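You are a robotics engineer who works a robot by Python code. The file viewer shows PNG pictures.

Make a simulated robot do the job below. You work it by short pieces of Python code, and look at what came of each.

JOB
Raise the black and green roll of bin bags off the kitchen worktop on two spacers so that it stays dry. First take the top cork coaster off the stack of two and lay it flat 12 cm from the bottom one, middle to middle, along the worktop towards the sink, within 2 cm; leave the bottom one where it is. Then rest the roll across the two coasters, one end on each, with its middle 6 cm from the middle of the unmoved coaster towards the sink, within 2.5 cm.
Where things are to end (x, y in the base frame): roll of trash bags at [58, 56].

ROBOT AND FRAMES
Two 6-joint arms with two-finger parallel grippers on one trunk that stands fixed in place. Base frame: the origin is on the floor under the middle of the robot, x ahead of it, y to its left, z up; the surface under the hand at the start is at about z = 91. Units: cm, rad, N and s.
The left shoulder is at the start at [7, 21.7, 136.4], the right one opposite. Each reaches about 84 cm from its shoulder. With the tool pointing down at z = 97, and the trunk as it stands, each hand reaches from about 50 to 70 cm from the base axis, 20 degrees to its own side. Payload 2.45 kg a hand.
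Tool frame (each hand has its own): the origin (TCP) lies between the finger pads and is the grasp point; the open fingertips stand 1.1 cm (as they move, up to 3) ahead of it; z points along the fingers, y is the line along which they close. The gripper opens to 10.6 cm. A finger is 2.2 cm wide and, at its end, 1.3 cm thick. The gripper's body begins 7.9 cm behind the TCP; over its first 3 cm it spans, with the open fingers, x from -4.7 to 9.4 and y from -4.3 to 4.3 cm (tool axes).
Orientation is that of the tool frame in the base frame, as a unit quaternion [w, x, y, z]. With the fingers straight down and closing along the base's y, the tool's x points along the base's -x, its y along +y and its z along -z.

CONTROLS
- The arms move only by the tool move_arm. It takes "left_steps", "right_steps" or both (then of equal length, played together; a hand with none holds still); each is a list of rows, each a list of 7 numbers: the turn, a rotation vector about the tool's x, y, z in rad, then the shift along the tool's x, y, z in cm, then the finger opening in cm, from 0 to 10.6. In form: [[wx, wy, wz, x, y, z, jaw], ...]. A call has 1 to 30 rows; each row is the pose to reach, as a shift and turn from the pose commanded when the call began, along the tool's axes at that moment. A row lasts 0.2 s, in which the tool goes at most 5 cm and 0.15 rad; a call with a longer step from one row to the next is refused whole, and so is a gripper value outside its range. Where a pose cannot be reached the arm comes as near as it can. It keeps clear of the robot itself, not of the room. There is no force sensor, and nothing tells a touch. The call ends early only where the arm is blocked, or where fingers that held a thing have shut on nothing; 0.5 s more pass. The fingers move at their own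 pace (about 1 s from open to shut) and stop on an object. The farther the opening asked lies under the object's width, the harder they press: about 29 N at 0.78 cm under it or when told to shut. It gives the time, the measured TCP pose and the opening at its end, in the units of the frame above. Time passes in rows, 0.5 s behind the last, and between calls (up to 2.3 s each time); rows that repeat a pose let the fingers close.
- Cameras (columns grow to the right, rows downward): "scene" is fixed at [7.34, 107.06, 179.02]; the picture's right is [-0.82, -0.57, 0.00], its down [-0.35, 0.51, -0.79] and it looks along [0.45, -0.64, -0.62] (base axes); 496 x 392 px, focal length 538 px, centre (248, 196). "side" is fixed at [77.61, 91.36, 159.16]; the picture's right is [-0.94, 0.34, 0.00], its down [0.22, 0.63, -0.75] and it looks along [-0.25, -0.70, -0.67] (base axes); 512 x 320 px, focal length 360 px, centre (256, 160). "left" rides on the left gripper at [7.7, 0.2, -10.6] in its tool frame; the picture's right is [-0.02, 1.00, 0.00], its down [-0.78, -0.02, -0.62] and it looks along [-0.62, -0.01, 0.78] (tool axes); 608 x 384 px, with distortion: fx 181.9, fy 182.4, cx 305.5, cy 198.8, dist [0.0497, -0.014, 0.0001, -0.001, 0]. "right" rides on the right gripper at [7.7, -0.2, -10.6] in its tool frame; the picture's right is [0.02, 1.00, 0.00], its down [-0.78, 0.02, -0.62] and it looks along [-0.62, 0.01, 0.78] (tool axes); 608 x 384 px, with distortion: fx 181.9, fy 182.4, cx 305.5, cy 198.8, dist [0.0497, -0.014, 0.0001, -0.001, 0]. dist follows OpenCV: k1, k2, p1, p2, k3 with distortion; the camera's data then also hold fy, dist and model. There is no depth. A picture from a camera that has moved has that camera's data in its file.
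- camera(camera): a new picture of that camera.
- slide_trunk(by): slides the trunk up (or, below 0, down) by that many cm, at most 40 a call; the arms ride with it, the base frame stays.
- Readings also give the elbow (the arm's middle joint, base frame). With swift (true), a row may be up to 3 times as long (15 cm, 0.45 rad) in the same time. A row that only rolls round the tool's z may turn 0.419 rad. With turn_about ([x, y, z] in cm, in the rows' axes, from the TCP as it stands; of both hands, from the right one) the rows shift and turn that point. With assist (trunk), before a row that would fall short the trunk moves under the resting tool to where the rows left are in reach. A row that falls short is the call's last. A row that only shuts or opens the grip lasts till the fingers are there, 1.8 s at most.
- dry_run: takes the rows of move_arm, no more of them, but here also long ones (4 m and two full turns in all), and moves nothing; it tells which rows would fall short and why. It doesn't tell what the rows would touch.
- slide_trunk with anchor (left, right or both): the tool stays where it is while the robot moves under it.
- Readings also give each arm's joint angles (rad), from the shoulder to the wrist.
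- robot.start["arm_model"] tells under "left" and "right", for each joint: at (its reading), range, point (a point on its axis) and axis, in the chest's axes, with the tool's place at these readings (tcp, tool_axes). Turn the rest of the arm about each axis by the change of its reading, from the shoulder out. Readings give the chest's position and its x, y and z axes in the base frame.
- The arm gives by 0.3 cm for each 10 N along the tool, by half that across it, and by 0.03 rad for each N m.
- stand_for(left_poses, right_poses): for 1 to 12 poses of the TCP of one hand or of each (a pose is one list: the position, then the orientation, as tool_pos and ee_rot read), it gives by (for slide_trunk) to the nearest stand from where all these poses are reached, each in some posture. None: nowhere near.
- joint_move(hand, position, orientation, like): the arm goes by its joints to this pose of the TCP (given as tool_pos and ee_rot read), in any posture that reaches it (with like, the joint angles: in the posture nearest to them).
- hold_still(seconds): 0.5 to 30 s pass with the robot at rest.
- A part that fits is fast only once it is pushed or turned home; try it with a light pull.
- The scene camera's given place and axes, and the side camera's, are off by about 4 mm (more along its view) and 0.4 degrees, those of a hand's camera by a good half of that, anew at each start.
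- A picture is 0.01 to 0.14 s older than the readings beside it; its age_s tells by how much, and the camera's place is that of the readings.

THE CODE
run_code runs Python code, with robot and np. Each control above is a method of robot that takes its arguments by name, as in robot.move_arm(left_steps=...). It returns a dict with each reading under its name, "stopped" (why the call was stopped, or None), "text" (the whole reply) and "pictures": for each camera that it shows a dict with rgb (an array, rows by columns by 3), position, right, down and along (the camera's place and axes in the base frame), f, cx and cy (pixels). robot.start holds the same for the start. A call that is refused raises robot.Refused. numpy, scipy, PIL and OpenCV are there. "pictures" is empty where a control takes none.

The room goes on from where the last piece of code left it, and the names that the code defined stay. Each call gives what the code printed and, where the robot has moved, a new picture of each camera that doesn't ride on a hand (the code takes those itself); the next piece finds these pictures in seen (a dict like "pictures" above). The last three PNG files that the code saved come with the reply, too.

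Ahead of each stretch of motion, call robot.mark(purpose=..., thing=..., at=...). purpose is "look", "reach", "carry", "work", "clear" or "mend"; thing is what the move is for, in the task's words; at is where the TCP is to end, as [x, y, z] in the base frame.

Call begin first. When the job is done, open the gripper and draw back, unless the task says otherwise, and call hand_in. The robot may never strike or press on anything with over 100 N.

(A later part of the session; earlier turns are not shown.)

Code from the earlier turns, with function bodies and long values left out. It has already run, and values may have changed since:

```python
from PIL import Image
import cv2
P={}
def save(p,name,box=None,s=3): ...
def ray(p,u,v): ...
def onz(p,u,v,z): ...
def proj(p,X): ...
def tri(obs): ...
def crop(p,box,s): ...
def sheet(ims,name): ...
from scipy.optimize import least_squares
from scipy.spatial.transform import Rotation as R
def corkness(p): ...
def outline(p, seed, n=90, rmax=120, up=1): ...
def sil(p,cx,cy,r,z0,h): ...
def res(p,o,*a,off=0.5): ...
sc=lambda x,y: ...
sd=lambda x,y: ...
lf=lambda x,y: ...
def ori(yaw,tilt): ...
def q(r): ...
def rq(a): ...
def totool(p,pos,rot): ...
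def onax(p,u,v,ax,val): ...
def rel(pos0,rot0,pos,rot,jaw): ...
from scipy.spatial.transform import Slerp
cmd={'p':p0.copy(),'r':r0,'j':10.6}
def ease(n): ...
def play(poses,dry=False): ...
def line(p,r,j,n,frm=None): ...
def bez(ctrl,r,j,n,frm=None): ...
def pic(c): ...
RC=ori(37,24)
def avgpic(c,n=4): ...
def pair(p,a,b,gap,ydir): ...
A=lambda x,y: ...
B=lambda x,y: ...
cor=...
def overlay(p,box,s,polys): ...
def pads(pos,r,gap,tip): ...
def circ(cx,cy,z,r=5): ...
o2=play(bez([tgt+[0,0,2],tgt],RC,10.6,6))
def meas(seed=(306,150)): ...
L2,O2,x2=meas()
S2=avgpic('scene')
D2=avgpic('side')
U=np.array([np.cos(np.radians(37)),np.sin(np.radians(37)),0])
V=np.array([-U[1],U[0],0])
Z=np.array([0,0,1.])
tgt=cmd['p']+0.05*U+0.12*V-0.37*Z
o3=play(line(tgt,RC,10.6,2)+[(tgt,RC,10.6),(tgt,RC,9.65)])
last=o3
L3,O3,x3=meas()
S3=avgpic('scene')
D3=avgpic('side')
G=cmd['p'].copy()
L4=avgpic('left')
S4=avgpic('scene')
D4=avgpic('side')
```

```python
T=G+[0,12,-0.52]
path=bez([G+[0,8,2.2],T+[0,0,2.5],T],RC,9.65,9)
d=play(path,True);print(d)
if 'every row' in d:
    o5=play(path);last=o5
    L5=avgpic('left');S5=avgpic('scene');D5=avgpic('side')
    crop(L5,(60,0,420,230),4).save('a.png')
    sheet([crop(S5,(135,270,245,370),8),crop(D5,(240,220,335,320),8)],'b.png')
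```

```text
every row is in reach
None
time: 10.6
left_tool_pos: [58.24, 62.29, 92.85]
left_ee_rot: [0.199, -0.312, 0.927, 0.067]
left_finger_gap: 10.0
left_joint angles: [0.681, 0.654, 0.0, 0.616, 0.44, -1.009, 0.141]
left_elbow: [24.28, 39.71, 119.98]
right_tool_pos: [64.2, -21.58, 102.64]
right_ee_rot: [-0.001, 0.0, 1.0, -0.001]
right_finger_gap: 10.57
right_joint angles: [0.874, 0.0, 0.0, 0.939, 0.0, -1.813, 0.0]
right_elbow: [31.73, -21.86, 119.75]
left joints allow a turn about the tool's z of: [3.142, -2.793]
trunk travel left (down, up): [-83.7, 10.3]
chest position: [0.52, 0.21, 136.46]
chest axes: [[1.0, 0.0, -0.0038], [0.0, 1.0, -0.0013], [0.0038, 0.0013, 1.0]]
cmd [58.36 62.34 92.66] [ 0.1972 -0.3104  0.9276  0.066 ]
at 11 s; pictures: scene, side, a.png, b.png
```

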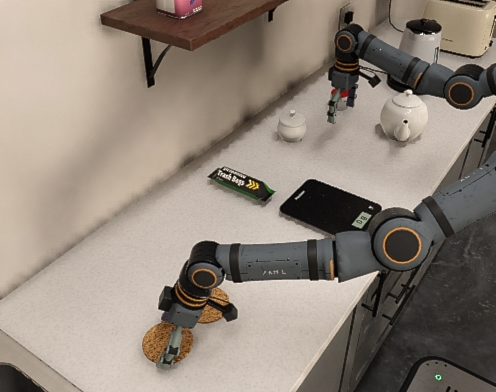

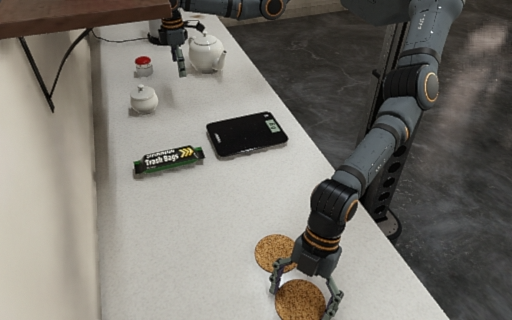

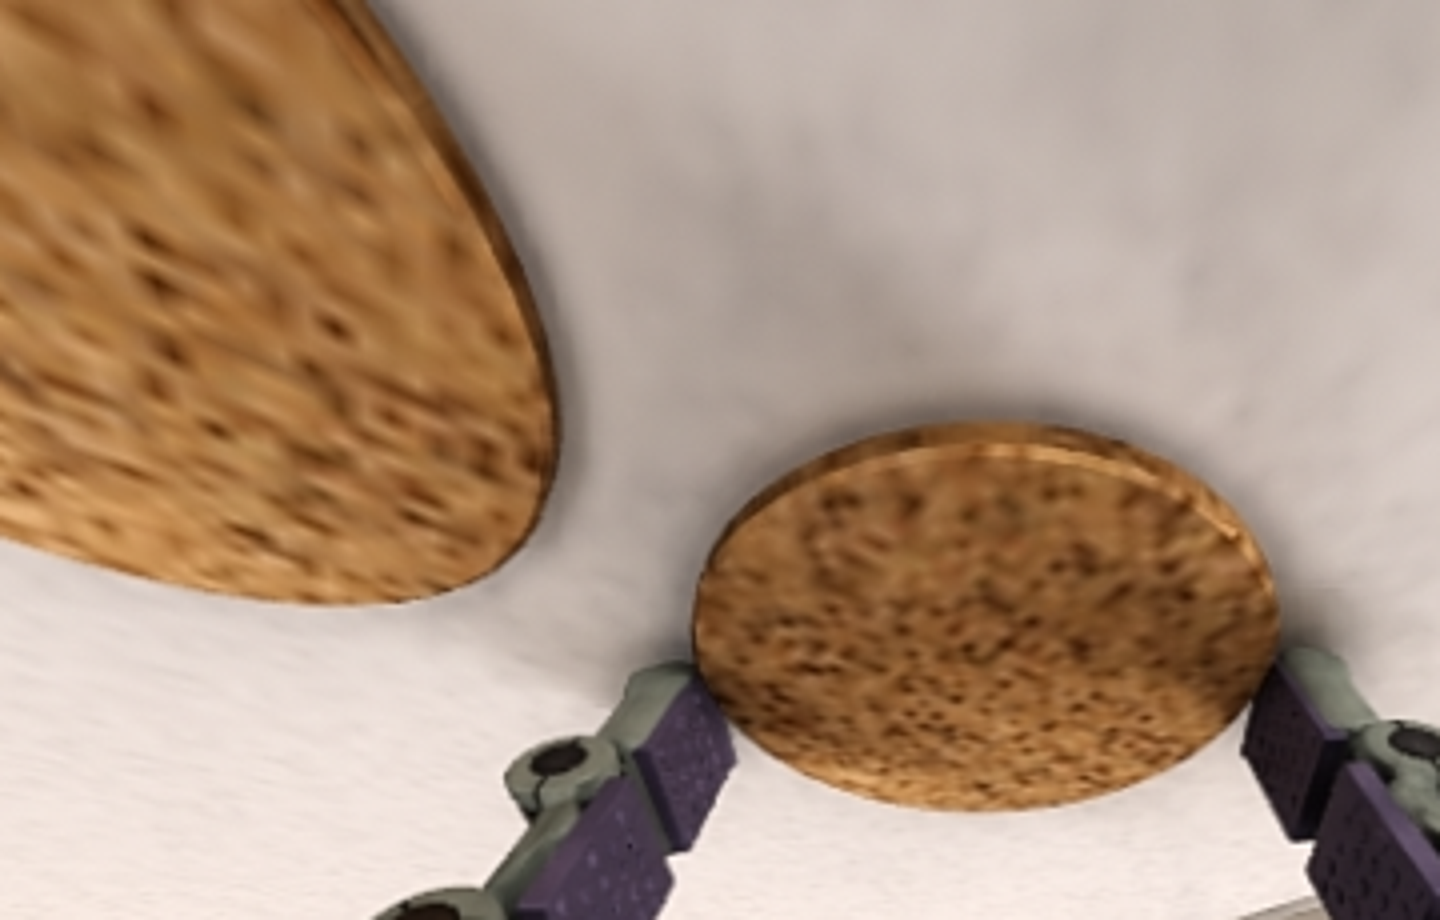

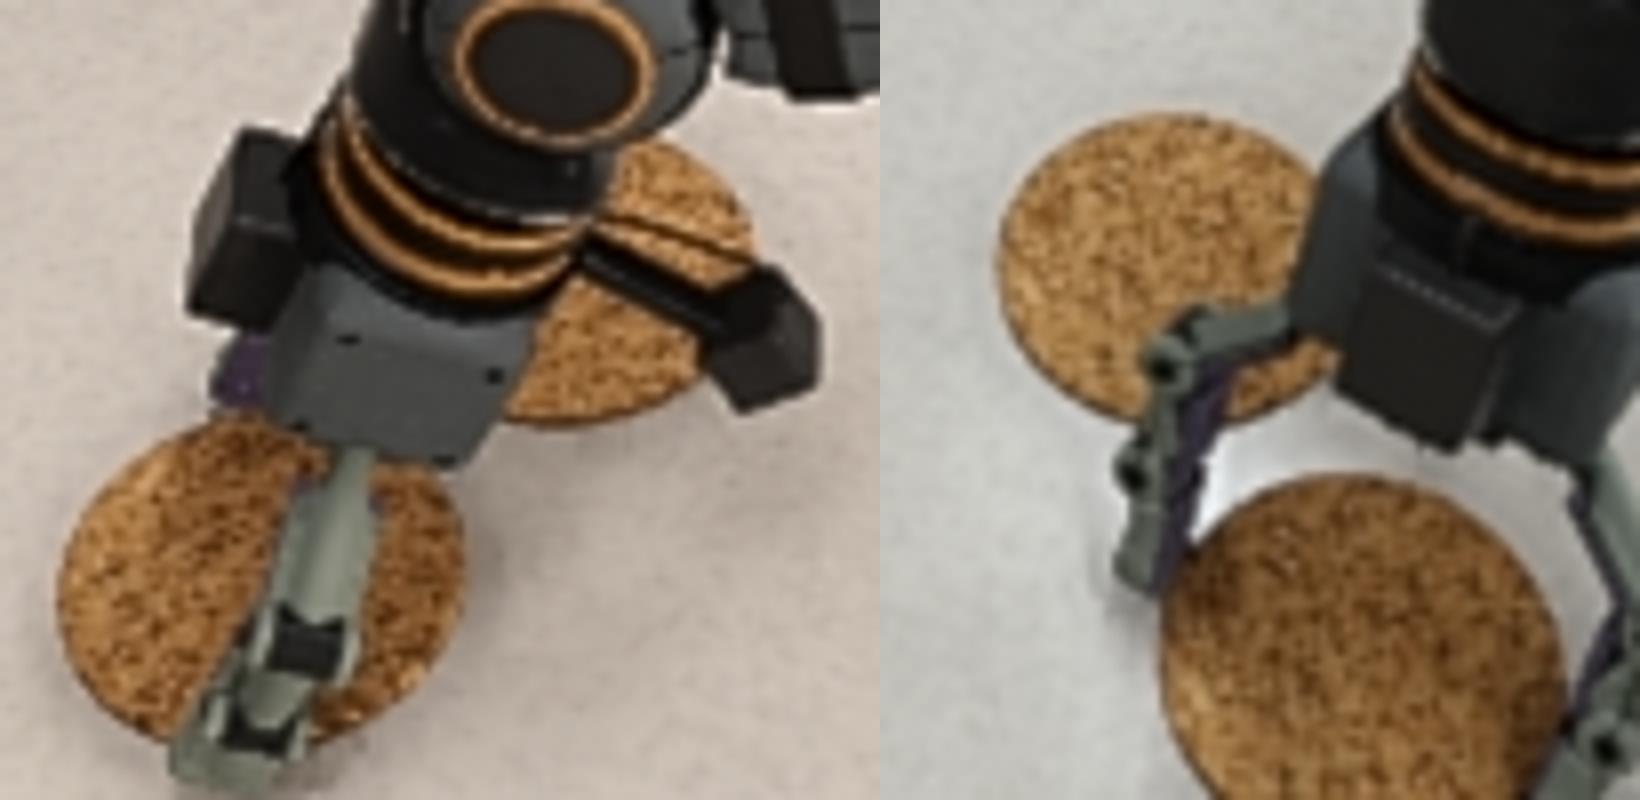

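```python
RR=ori(0,29);RP=ori(90,29)
for t in (26,29,32):
    print(t,play([([58,60,99],RC,10.6),([72,13.6,101],ori(0,t),9),([74.2,13.6,94.6],ori(0,t),9),([73.5,13.6,101],ori(0,t),9),([62,40,103],ori(50,t),9),([57.7,55.6,99],ori(90,t),9),([57.7,55.6,95.1],ori(90,t),9)],True))
def box(c,l,w,z,yaw=0):
    r=R.from_euler('z',yaw,degrees=True)
    return np.array([c[0],c[1],z])+r.apply([[l/2,w/2,0],[-l/2,w/2,0],[-l/2,-w/2,0],[l/2,-w/2,0]])
pl=[(box((74.9,13.6),19,5.4,93),(255,0,0)),(box((74.9,13.6),13,5.4,95.2),(0,200,255)),(box((74.9,13.6),13,5.4,91),(255,255,0))]
sheet([crop(S5,(200,155,280,210),10),crop(D5,(128,135,208,185),10)],'a.png')
sheet([overlay(S5,(200,155,280,210),10,pl),overlay(D5,(128,135,208,185),10,pl)],'b.png')
Rr=avgpic('right')
sheet([crop(Rr,(478,140,608,275),6),overlay(Rr,(478,140,608,275),6,pl)],'c.png')
```

```text
26 every row is in reach
29 every row is in reach
32 every row is in reach
at 11 s; pictures: scene, side, a.png, b.png, c.png
```

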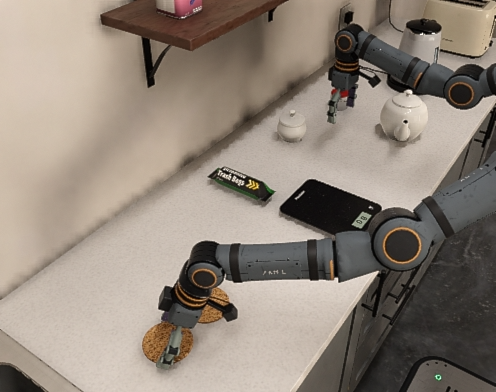

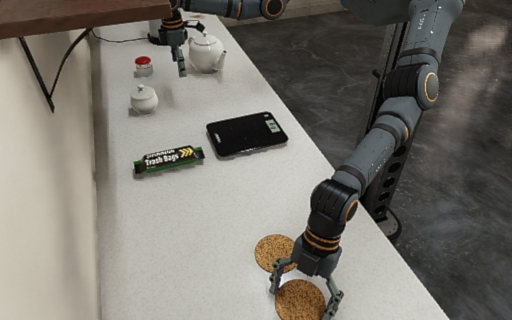

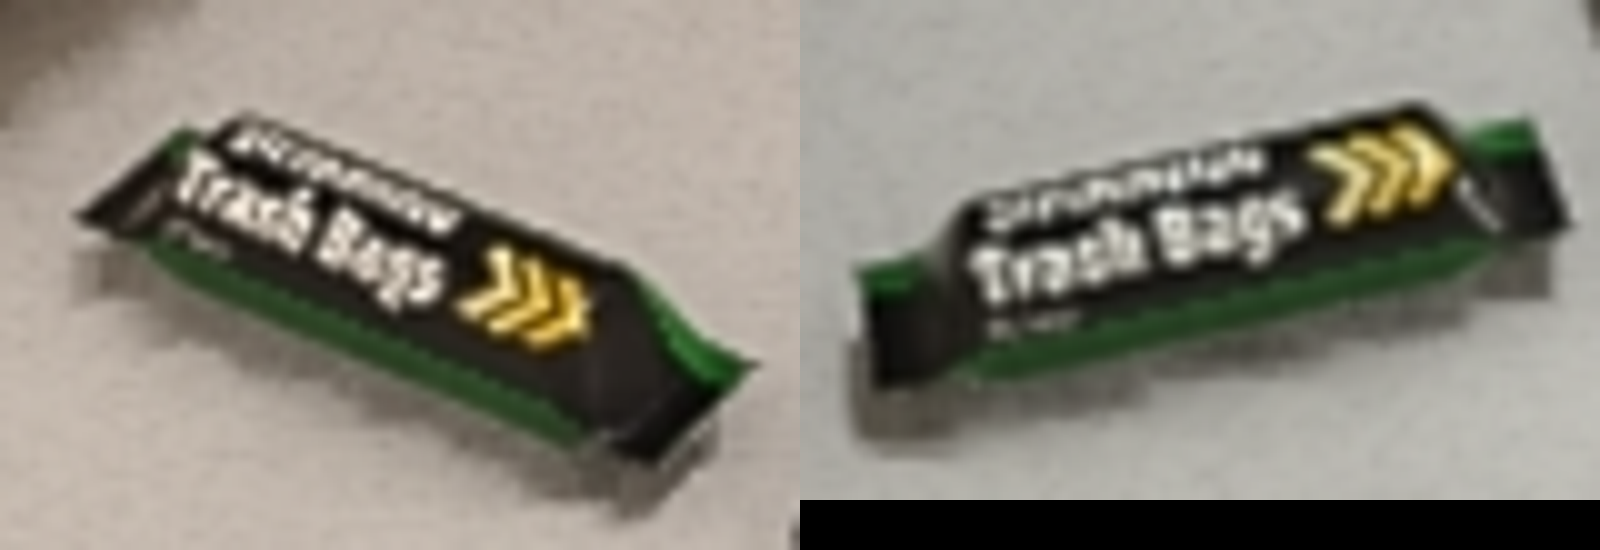

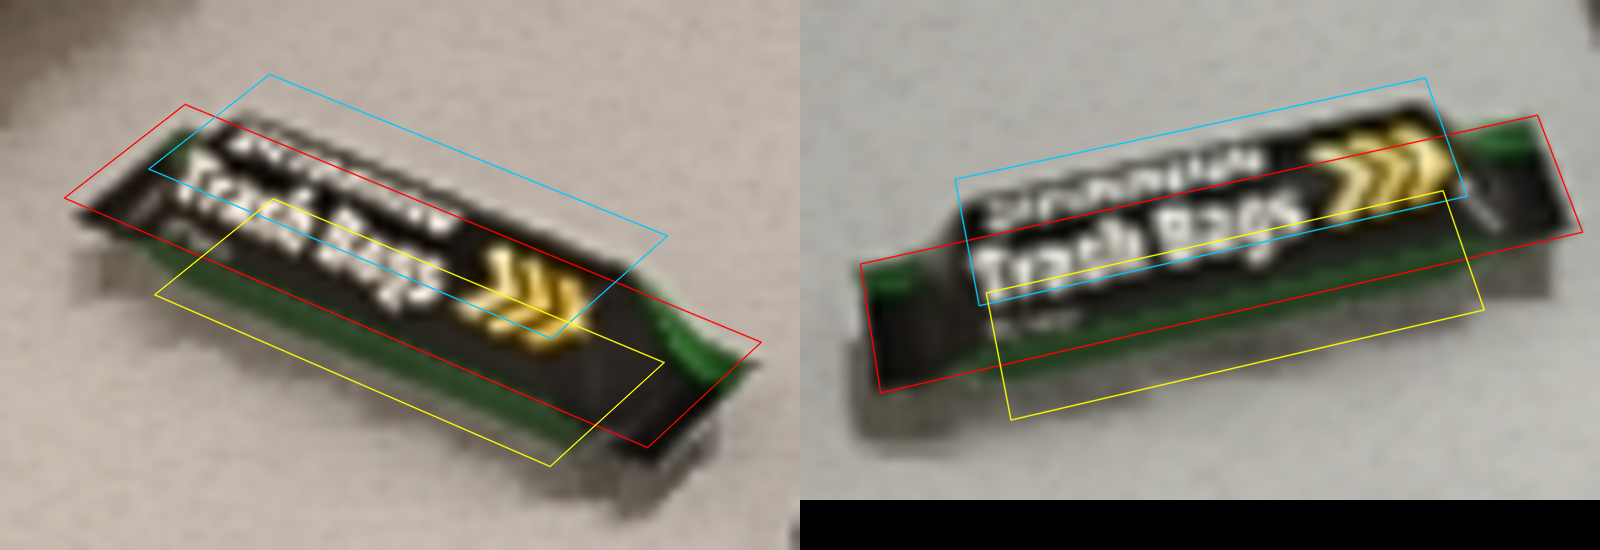

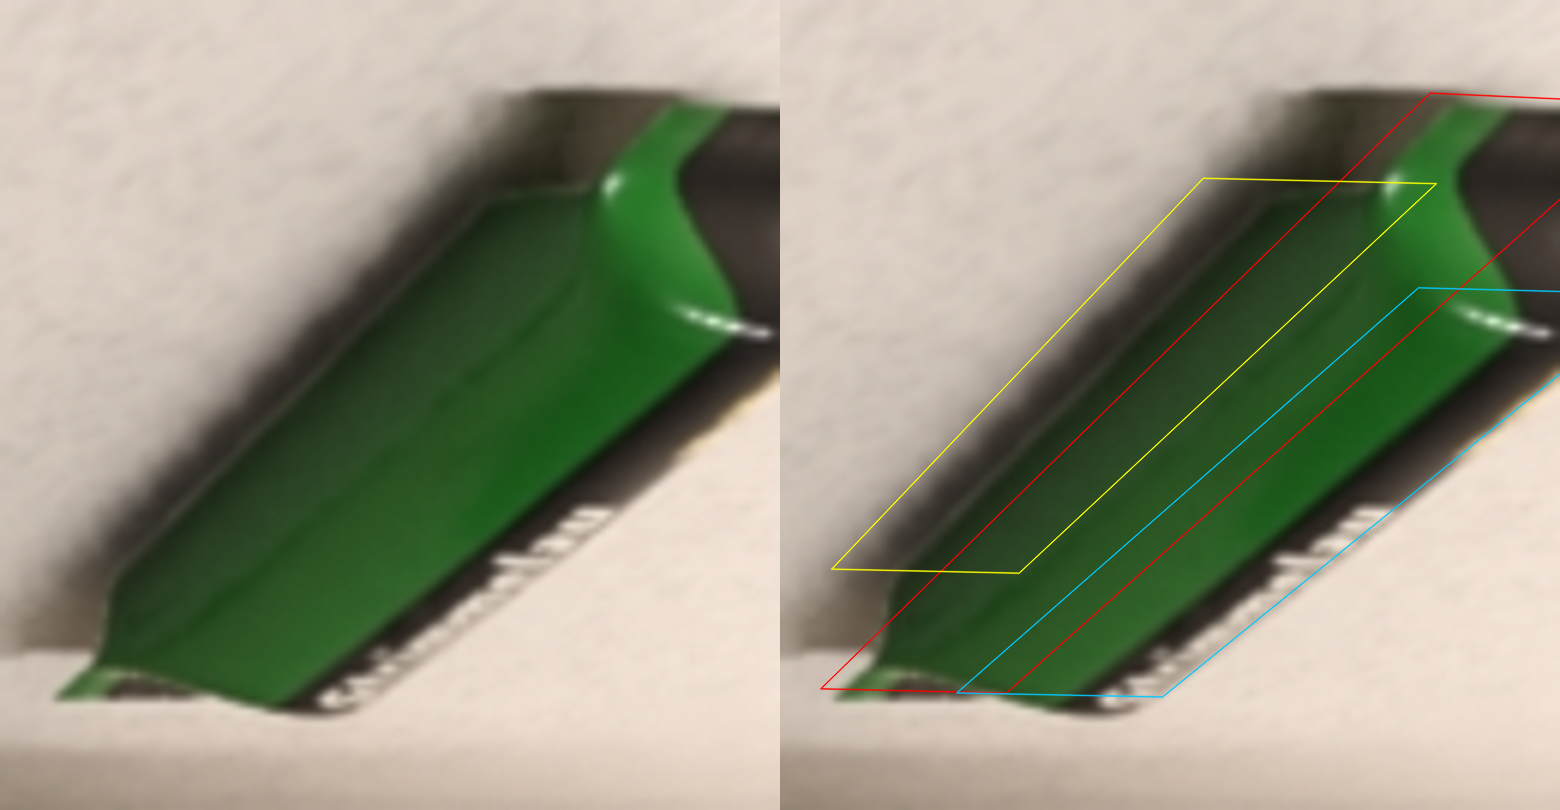

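```python
up=T+[0,0,3.0]-0.8*U
robot.mark(purpose='clear',thing='top cork coaster',at=[float(v) for v in up])
o6=play([(T,RC,10.6),(T,RC,10.6)]+line(up,RC,10.6,3))
assert o6['stopped'] is None and o6['left_finger_gap']>10.4
L6=avgpic('left');save(L6,'a.png',None,2)
path=bez([[57,55,103],[64,16,106],[72.2,13.7,99.5]],RR,8.8,17)
d=play(path,True);print(d)
robot.mark(purpose='reach',thing='roll of bin bags',at=[74.2,13.7,94.6])
o7=play(path)
L7=avgpic('left');save(L7,'b.png',None,2)
```

```text
None
time: 12.6
left_tool_pos: [57.47, 61.88, 95.88]
left_ee_rot: [0.196, -0.312, 0.927, 0.066]
left_finger_gap: 10.58
left_joint angles: [0.567, 0.712, 0.0, 0.852, 0.494, -1.143, 0.223]
left_elbow: [21.44, 41.22, 119.2]
right_tool_pos: [64.17, -21.57, 102.66]
right_ee_rot: [-0.001, 0.0, 1.0, -0.001]
right_finger_gap: 10.57
right_joint angles: [0.874, 0.0, 0.0, 0.941, 0.0, -1.815, 0.0]
right_elbow: [31.73, -21.86, 119.75]
left joints allow a turn about the tool's z of: [3.142, -2.793]
trunk travel left (down, up): [-83.7, 10.3]
chest position: [0.5, 0.22, 136.46]
chest axes: [[1.0, 0.0, -0.0037], [0.0, 1.0, -0.0013], [0.0037, 0.0013, 1.0]]
cmd [57.72 61.85 95.66] [ 0.1972 -0.3104  0.9276  0.066 ]
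every row is in reach
Traceback (most recent call last):
  File "code14", line 10, in <module>
    o7=play(path)
  File "code6", line 11, in play
    out=robot.move_arm(left_steps=rows)
Refused: row 7 steps farther than a row can; nothing moved
at 13 s; pictures: scene, side, a.png
```

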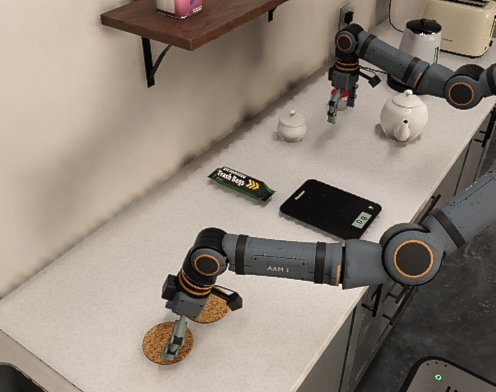

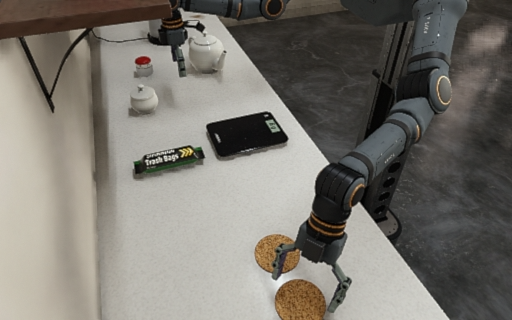

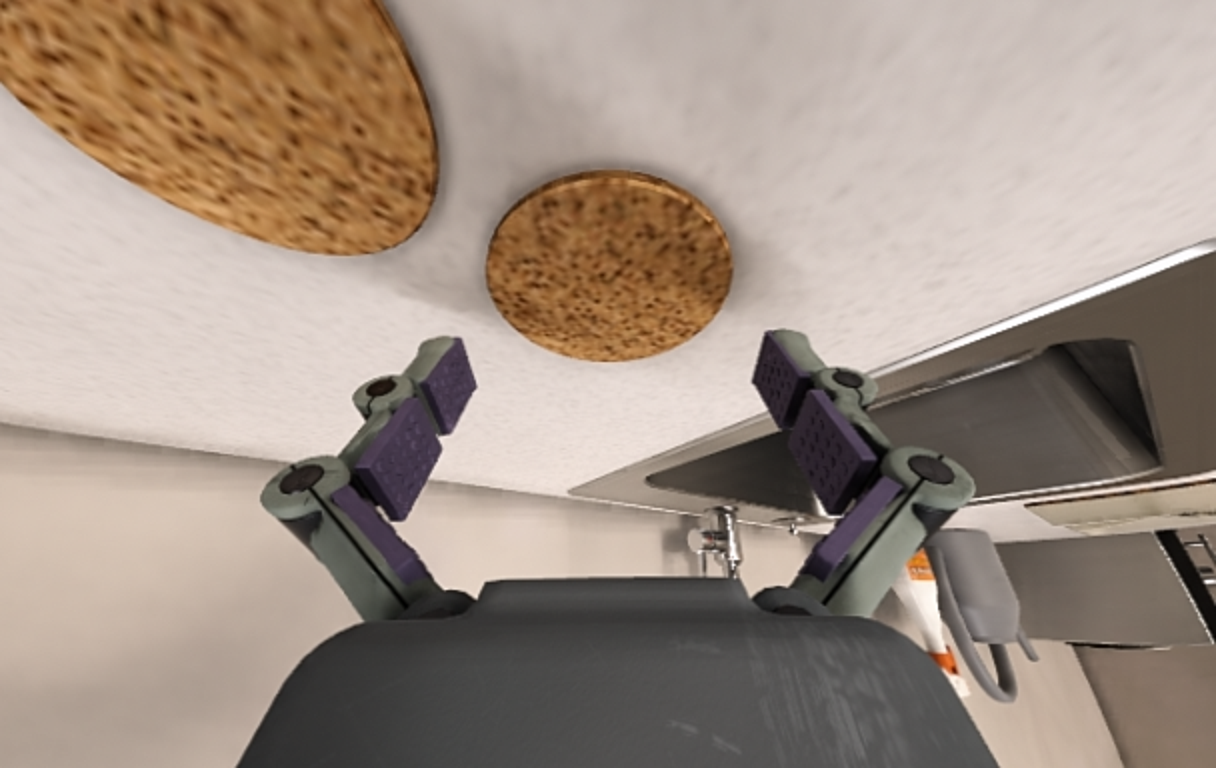

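```python
def fitc(p,seed,x0,z0=90.95):
    Oo=outline(p,seed)
    f=least_squares(lambda x:res(p,Oo,x[0],x[1],5.0,z0,0.45),x0,diff_step=1e-3,loss='soft_l1',f_scale=.3)
    return f.x.round(2),np.median(abs(f.fun)).round(2)
print(fitc(L6,(305,132),[57.7,62.2]),fitc(L6,(150,50),[57.7,50.2]))
def flow(ctrl,r,j,n,ramp=0.3):
    from math import comb
    a,ra,ja=cmd['p'],cmd['r'],cmd['j']
    C=np.array([a]+list(ctrl),float);k=len(C)-1;sl=Slerp([0,1],R.concatenate([ra,r]))
    s=np.linspace(0,1,500)[:,None]
    X=sum(comb(k,i)*s**i*(1-s)**(k-i)*C[i] for i in range(k+1))
    al=np.r_[0,np.cumsum(np.linalg.norm(np.diff(X,axis=0),axis=1))];al/=al[-1]
    t=(np.arange(n)+.5)/n;v=np.minimum(1,np.minimum(t,1-t)/ramp);e=np.cumsum(v)/v.sum()
    out=[]
    for f in e:
        f=min(f,1);w=f*f*(3-2*f)
        out.append((np.array([np.interp(f,al,X[:,i]) for i in range(3)]),sl(min(w,1)),ja+(j-ja)*w))
    ps=[(a,ra,ja)]+out
    print('max step',max(np.linalg.norm(b[0]-c[0]) for b,c in zip(ps,ps[1:])),max((b[1].inv()*c[1]).magnitude() for b,c in zip(ps,ps[1:])))
    return out
path=flow([[57,55,103],[64,14,105],[72.2,13.7,99.5]],RR,8.8,17)
print(np.array([p[0] for p in path]).round(1))
robot.mark(purpose='reach',thing='roll of bin bags',at=[74.2,13.7,94.6])
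o7=play(path)
L7=avgpic('left');save(L7,'b.png',None,2)
S7=avgpic('scene');D7=avgpic('side')
print(fitc(S7,(206,303),[57.7,50.2]),fitc(S7,(168,343),[57.7,62.2]))
print(fitc(D7,(277,253),[57.7,50.2]),fitc(D7,(300,300),[57.7,62.2]))
sheet([crop(L7,(225,50,385,230),5),overlay(L7,(225,50,385,230),5,pl)],'c.png')
```

```text
(array([57.76, 62.21]), np.float64(0.14)) (array([57.73, 50.23]), np.float64(0.19))
max step 4.499570068564975 0.0819071865759068
[[ 57.7  61.5  96. ]
 [ 57.7  60.5  96.8]
 [ 57.7  58.6  97.8]
 [ 58.   55.7  99. ]
 [ 58.5  51.9 100. ]
 [ 59.1  47.6 100.9]
 [ 59.9  43.2 101.6]
 [ 60.8  38.8 102.1]
 [ 61.8  34.4 102.5]
 [ 63.   30.1 102.6]
 [ 64.3  25.8 102.6]
 [ 65.9  21.6 102.4]
 [ 67.6  18.  101.9]
 [ 69.2  15.5 101.2]
 [ 70.8  14.2 100.4]
 [ 71.8  13.7  99.7]
 [ 72.2  13.7  99.5]]
None
time: 17.5
left_tool_pos: [72.11, 13.71, 99.8]
left_ee_rot: [0.253, -0.001, 0.967, 0.002]
left_finger_gap: 8.83
left_joint angles: [0.728, -0.162, 0.0, 1.005, -0.173, -1.227, 0.094]
left_elbow: [28.81, 16.86, 116.4]
right_tool_pos: [64.12, -21.73, 102.51]
right_ee_rot: [-0.001, 0.0, 1.0, 0.0]
right_finger_gap: 10.57
right_joint angles: [0.873, 0.0, 0.0, 0.946, 0.0, -1.817, 0.0]
right_elbow: [31.61, -21.66, 119.8]
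left joints allow a turn about the tool's z of: [2.967, -2.793]
trunk travel left (down, up): [-83.7, 10.3]
chest position: [0.6, -0.13, 136.34]
chest axes: [[1.0, 0.0, -0.0041], [0.0, 1.0, 0.0003], [0.0041, -0.0003, 1.0]]
cmd [72.2 13.7 99.5] [0.2504 0.     0.9681 0.    ]
(array([57.35, 50.73]), np.float64(0.27)) (array([57.44, 62.61]), np.float64(0.25))
(array([57.94, 50.31]), np.float64(0.16)) (array([58.01, 62.35]), np.float64(0.11))
at 18 s; pictures: scene, side, b.png, c.png
```

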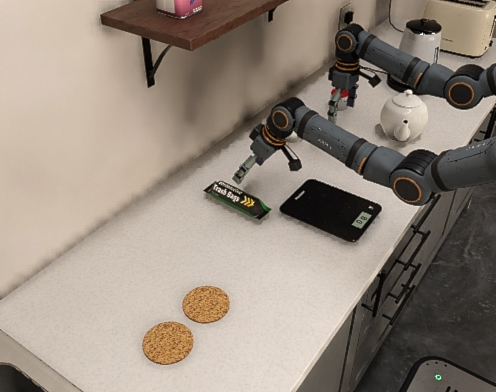

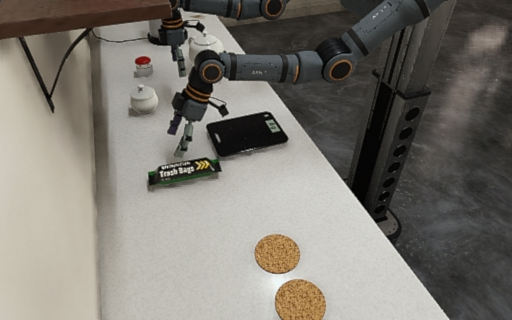

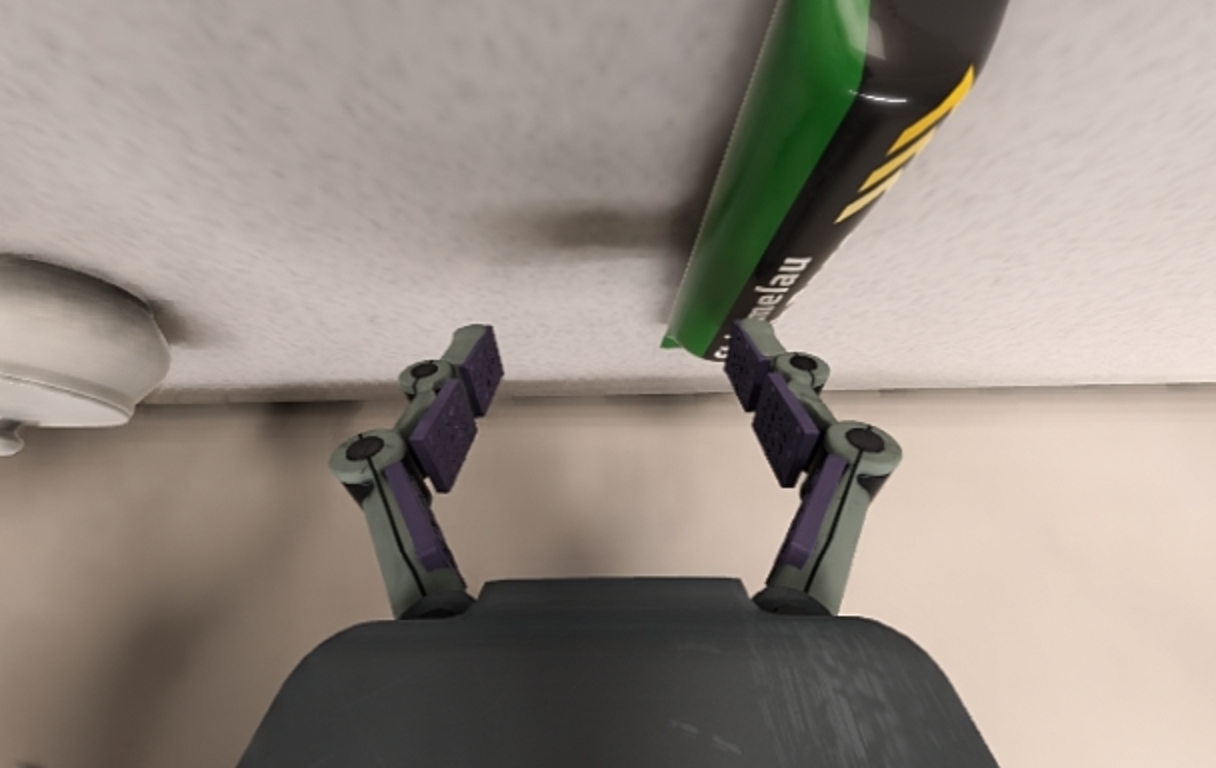

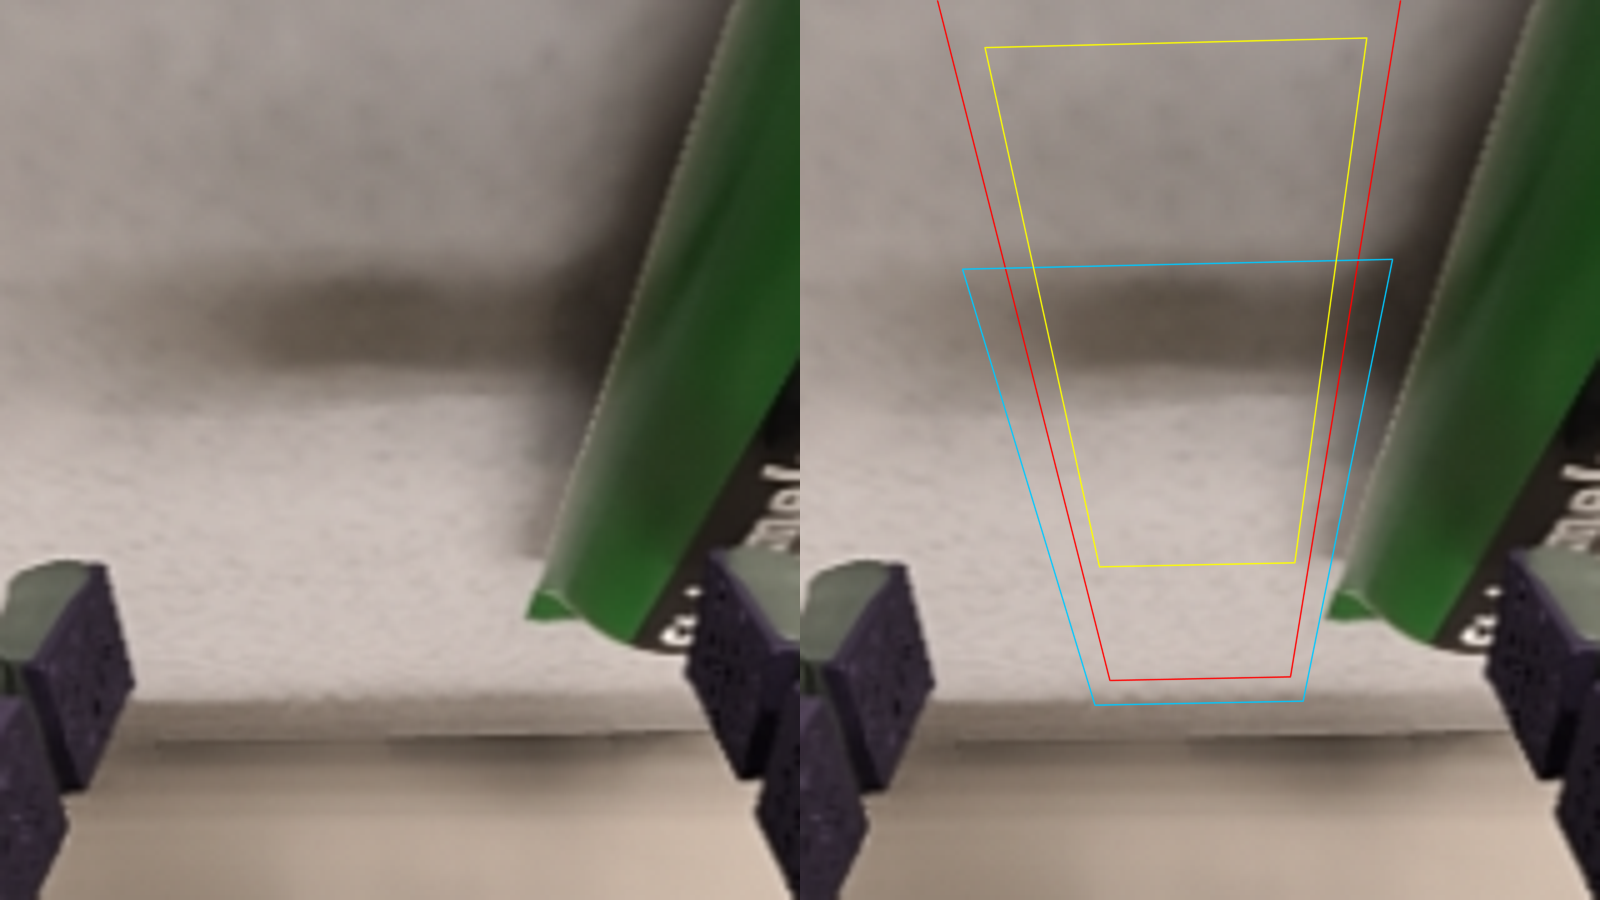

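```python
S8=avgpic('scene');D8=avgpic('side');L8=avgpic('left')
print('change since',[np.abs(cv2.blur(a['rgb'].astype(float)-b['rgb'],(5,5))).max() for a,b in((S8,S7),(D8,D7),(L8,L7))])
sheet([crop(S8,(198,170,278,228),10),crop(D8,(144,148,224,198),10)],'a.png')
sheet([Image.fromarray(np.clip(np.abs(a['rgb'].astype(float)-b['rgb'])*3,0,255).astype(np.uint8)) for a,b in((S8,P['scene']),(D8,P['side']))],'b.png')
```

```text
change since [np.float64(1.12), np.float64(1.0), np.float64(10.64)]
at 18 s; pictures: a.png, b.png
```

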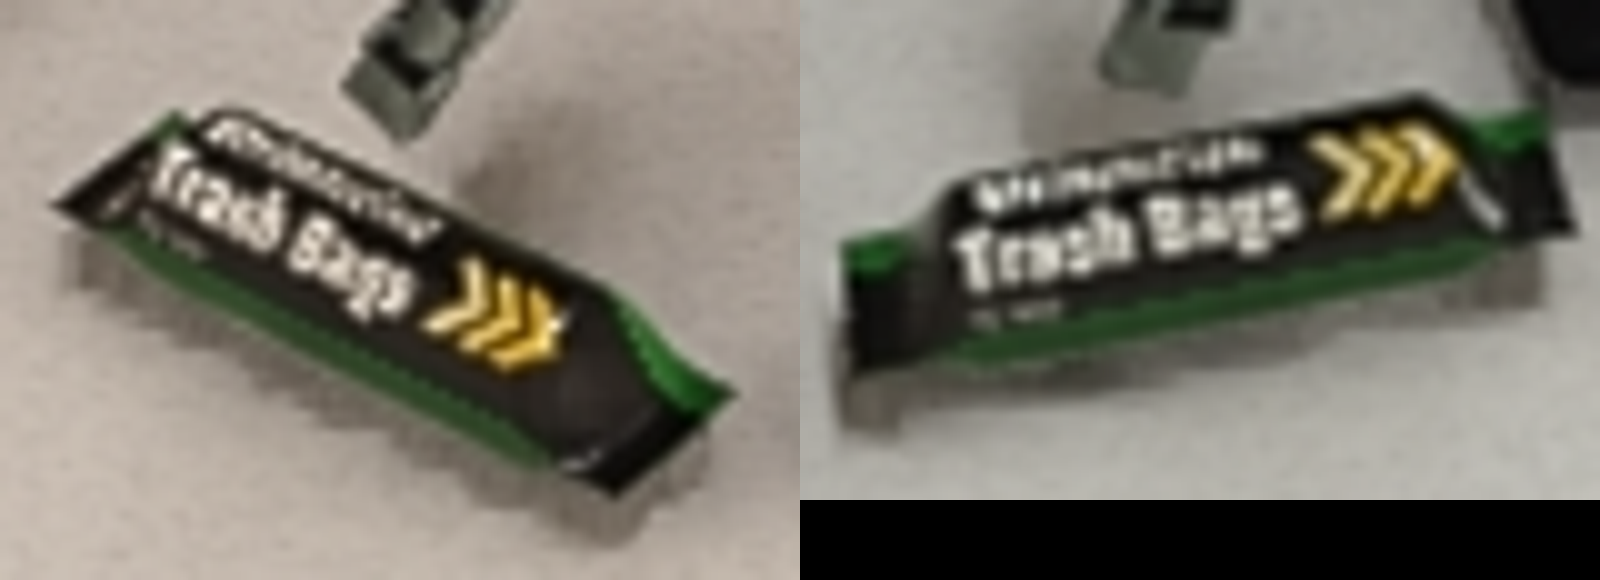

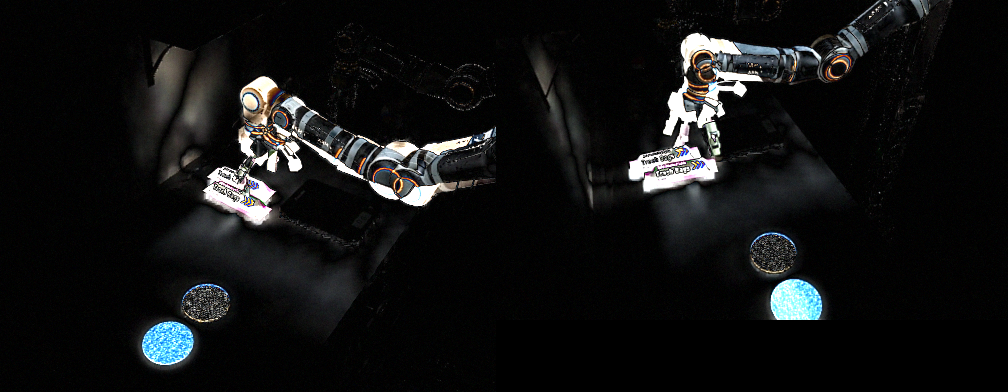

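```python
sc=lambda x,y:(S8,198+x/10,170+y/10)
sd=lambda x,y:(D8,144+(x-800)/10,148+y/10)
obs=[(sc(738,392),sd(1542,112)),(sc(615,497),sd(1580,235)),(sc(50,205),sd(848,375)),(sc(177,112),sd(838,243))]
X=np.array([tri(list(o))[0] for o in obs]);print(X.round(2),X.mean(0))
for k,bias in ((0,np.array([57.73-57.35,50.23-50.73,0])),(1,np.array([57.73-57.94,50.23-50.31,0]))):
    Y=np.array([onz(*o[k],93.1) for o in obs])+bias;ax=(Y[2]+Y[3]-Y[0]-Y[1])/2
    print(Y.round(2),Y.mean(0).round(2),np.degrees(np.arctan2(ax[1],ax[0])),np.linalg.norm(ax))
print(onz(L8,225+527/5,50+618/5,93.1))
print(tri([sc(177,112),sd(838,243),(L8,225+527/5,50+618/5)]))
```

```text
[[62.29 17.6  92.48]
 [62.62 22.66 92.4 ]
 [81.79 20.97 92.01]
 [81.4  15.98 92.16]] [72.02252654 19.30287053 92.26466894]
[[62.16 18.06 93.1 ]
 [62.44 23.15 93.1 ]
 [81.06 21.9  93.1 ]
 [80.82 16.78 93.1 ]] [71.62 19.97 93.1 ] -3.875148843118133 18.686640839060633
[[62.2  17.87 93.1 ]
 [62.54 22.97 93.1 ]
 [81.53 21.67 93.1 ]
 [81.16 16.63 93.1 ]] [71.86 19.79 93.1 ] -3.8305402747960797 19.02138739474452
[80.8401964  17.00295547 93.1       ]
(array([81.07956791, 16.87030583, 92.92090823]), [np.float64(0.36874719328745087), np.float64(0.376786517638561), np.float64(0.17285546513193753)])
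at 18 s; pictures: none, as the robot has not moved
```

```python
RR=ori(-3.85,29)
GR=np.array([71.4,19.8,94.4])
path=flow([[71.0,20.2,100.0],[70.2,19.9,101.0],GR],RR,8.8,9)
print(np.array([p[0] for p in path]).round(1));print(play(path,True))
robot.mark(purpose='reach',thing='roll of bin bags',at=[71.3,19.8,94.6])
o8=play(path)
L9=avgpic('left');S9=avgpic('scene');D9=avgpic('side');save(L9,'a.png',None,2)
sheet([crop(S9,(198,150,288,228),8),crop(D9,(140,120,230,198),8)],'b.png')
```

```text
max step 1.7610656017105246 0.015782392310988498
[[72.1 14.  99.5]
 [72.  15.  99.6]
 [71.6 16.6 99.8]
 [71.2 18.3 99.9]
 [70.8 19.6 99. ]
 [70.9 19.8 97.3]
 [71.2 19.8 95.7]
 [71.3 19.8 94.7]
 [71.4 19.8 94.4]]
every row is in reach
None
time: 19.8
left_tool_pos: [71.33, 19.84, 94.78]
left_ee_rot: [0.251, 0.03, 0.967, -0.007]
left_finger_gap: 8.83
left_joint angles: [0.677, -0.023, 0.0, 0.949, 0.007, -1.114, -0.056]
left_elbow: [28.01, 21.18, 115.3]
right_tool_pos: [64.1, -21.7, 102.52]
right_ee_rot: [-0.001, 0.0, 1.0, 0.0]
right_finger_gap: 10.57
right_joint angles: [0.873, 0.0, 0.0, 0.946, 0.0, -1.817, 0.0]
right_elbow: [31.61, -21.66, 119.8]
left joints allow a turn about the tool's z of: [2.967, -2.967]
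trunk travel left (down, up): [-83.7, 10.3]
chest position: [0.58, -0.1, 136.34]
chest axes: [[1.0, 0.0, -0.0041], [0.0, 1.0, 0.0], [0.0041, 0.0, 1.0]]
cmd [71.4 19.8 94.4] [ 0.2502  0.0325  0.9676 -0.0084]
at 20 s; pictures: scene, side, a.png, b.png
```

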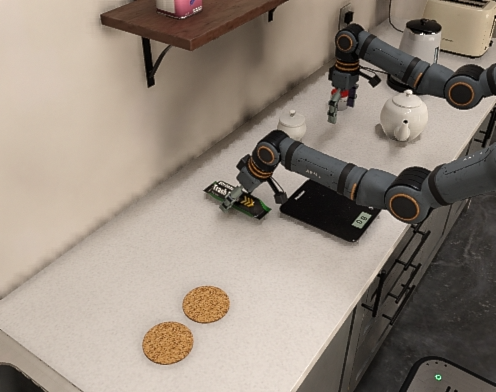

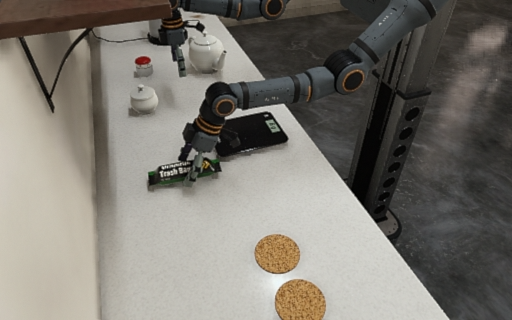

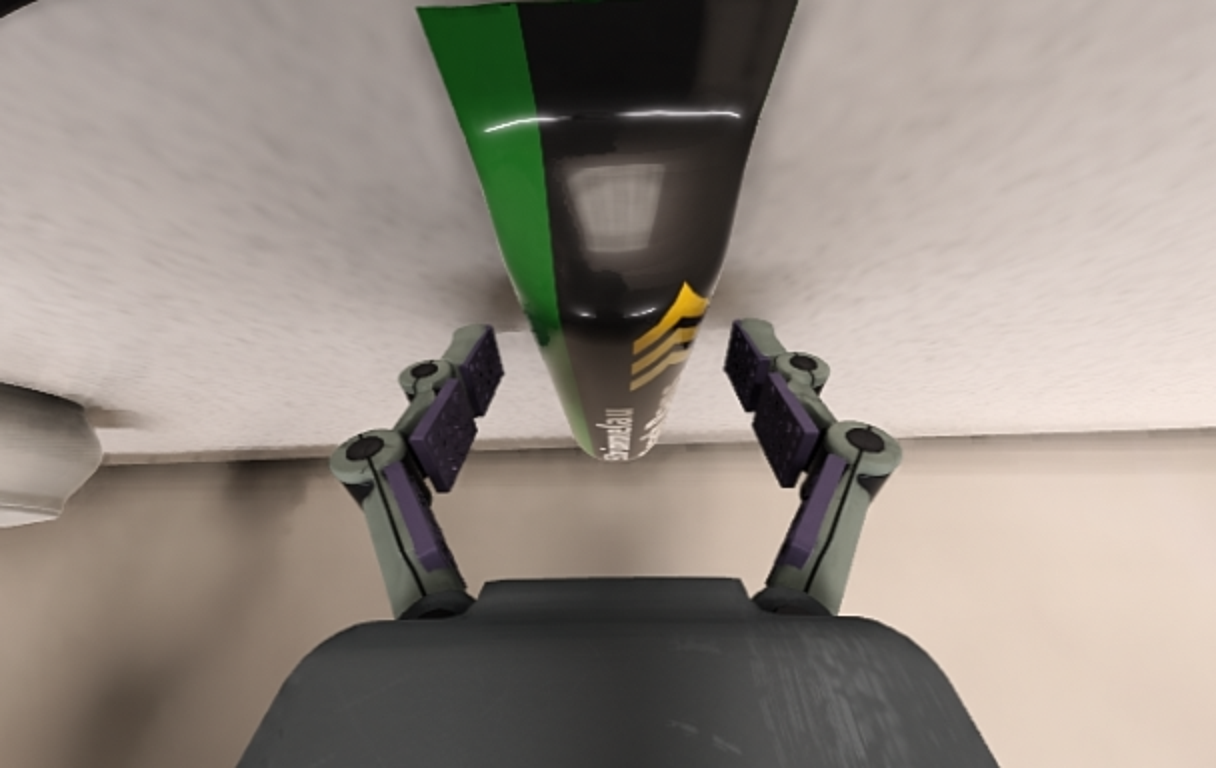

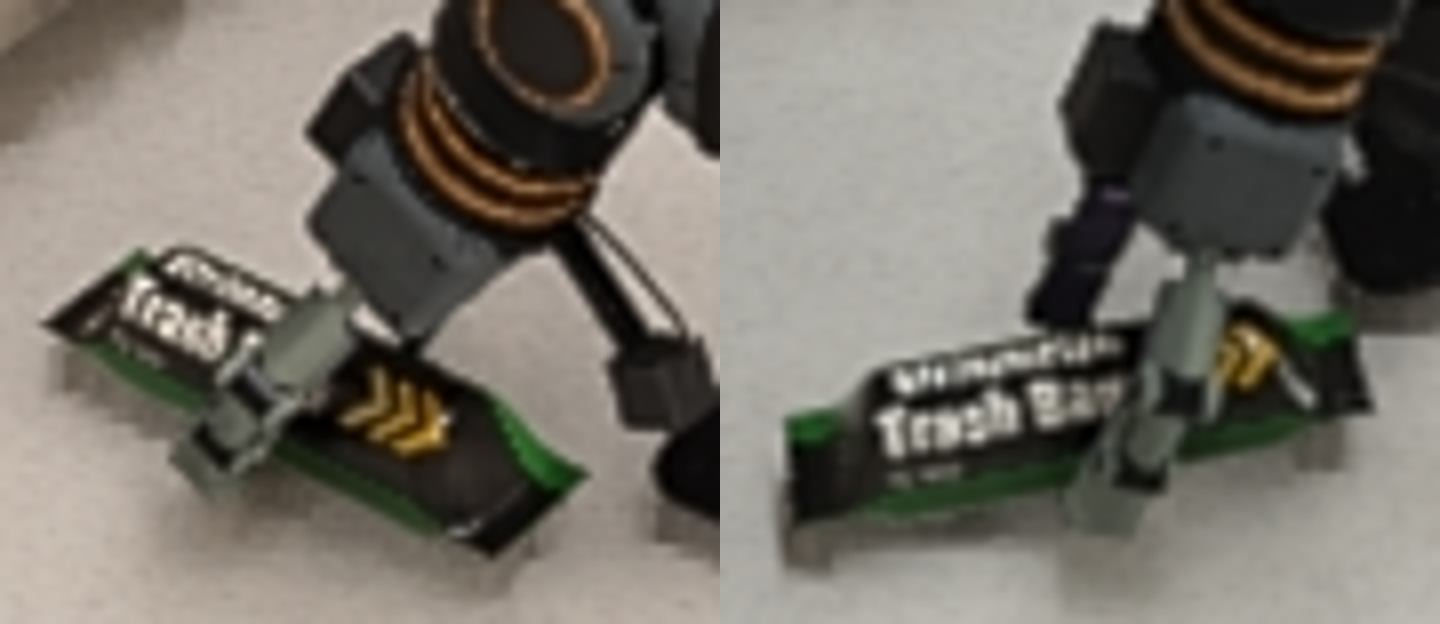

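```python
o9=play([(GR,RR,4.0)])
L10=avgpic('left');S10=avgpic('scene');D10=avgpic('side');save(L10,'a.png',None,2)
sheet([crop(S10,(198,150,288,228),8),crop(D10,(140,120,230,198),8)],'b.png')
print(onz(L9,208.5,4,93.1),onz(L9,399,0,93.1))
RP=ori(90,29)
TP=np.array([58.15,55.6,95.0])
path=flow([GR+[0,0,9],[63,27,104],TP+[0,-1,10],TP+[0,0,1.5]],RP,4.0,24,ramp=.25)
print(np.array([p[0] for p in path]).round(1));print(play(path,True))
```

```text
None
time: 21.2
left_tool_pos: [71.29, 19.84, 94.76]
left_ee_rot: [0.25, 0.031, 0.968, -0.006]
left_finger_gap: 4.98
left_joint angles: [0.675, -0.023, 0.0, 0.949, 0.007, -1.115, -0.056]
left_elbow: [28.01, 21.18, 115.3]
right_tool_pos: [64.11, -21.69, 102.52]
right_ee_rot: [-0.001, 0.0, 1.0, 0.0]
right_finger_gap: 10.57
right_joint angles: [0.873, 0.0, 0.0, 0.946, 0.0, -1.817, 0.0]
right_elbow: [31.61, -21.66, 119.8]
left joints allow a turn about the tool's z of: [2.967, -2.967]
trunk travel left (down, up): [-83.7, 10.3]
chest position: [0.59, -0.09, 136.34]
chest axes: [[1.0, 0.0, -0.0041], [0.0, 1.0, -0.0001], [0.0041, 0.0001, 1.0]]
cmd [71.4 19.8 94.4] [ 0.2502  0.0325  0.9676 -0.0084]
[62.00831052 18.09529038 93.1       ] [62.36756828 23.24577977 93.1       ]
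max step 2.502049989728084 0.1359375664352527
[[ 71.4  19.8  94.6]
 [ 71.4  19.8  95.2]
 [ 71.3  19.9  96.3]
 [ 70.9  20.3  97.6]
 [ 70.2  21.2  99.1]
 [ 69.2  22.7 100.5]
 [ 68.   24.7 101.5]
 [ 66.9  26.8 102.2]
 [ 65.9  29.1 102.6]
 [ 64.9  31.4 102.9]
 [ 64.   33.7 103. ]
 [ 63.2  36.  103.1]
 [ 62.4  38.4 103.1]
 [ 61.6  40.8 102.9]
 [ 60.9  43.2 102.7]
 [ 60.3  45.6 102.3]
 [ 59.7  47.9 101.8]
 [ 59.2  50.3 101.1]
 [ 58.7  52.4 100.3]
 [ 58.4  53.9  99.3]
 [ 58.2  54.9  98.2]
 [ 58.2  55.4  97.3]
 [ 58.2  55.6  96.7]
 [ 58.2  55.6  96.5]]
every row is in reach
at 21 s; pictures: scene, side, a.png, b.png
```

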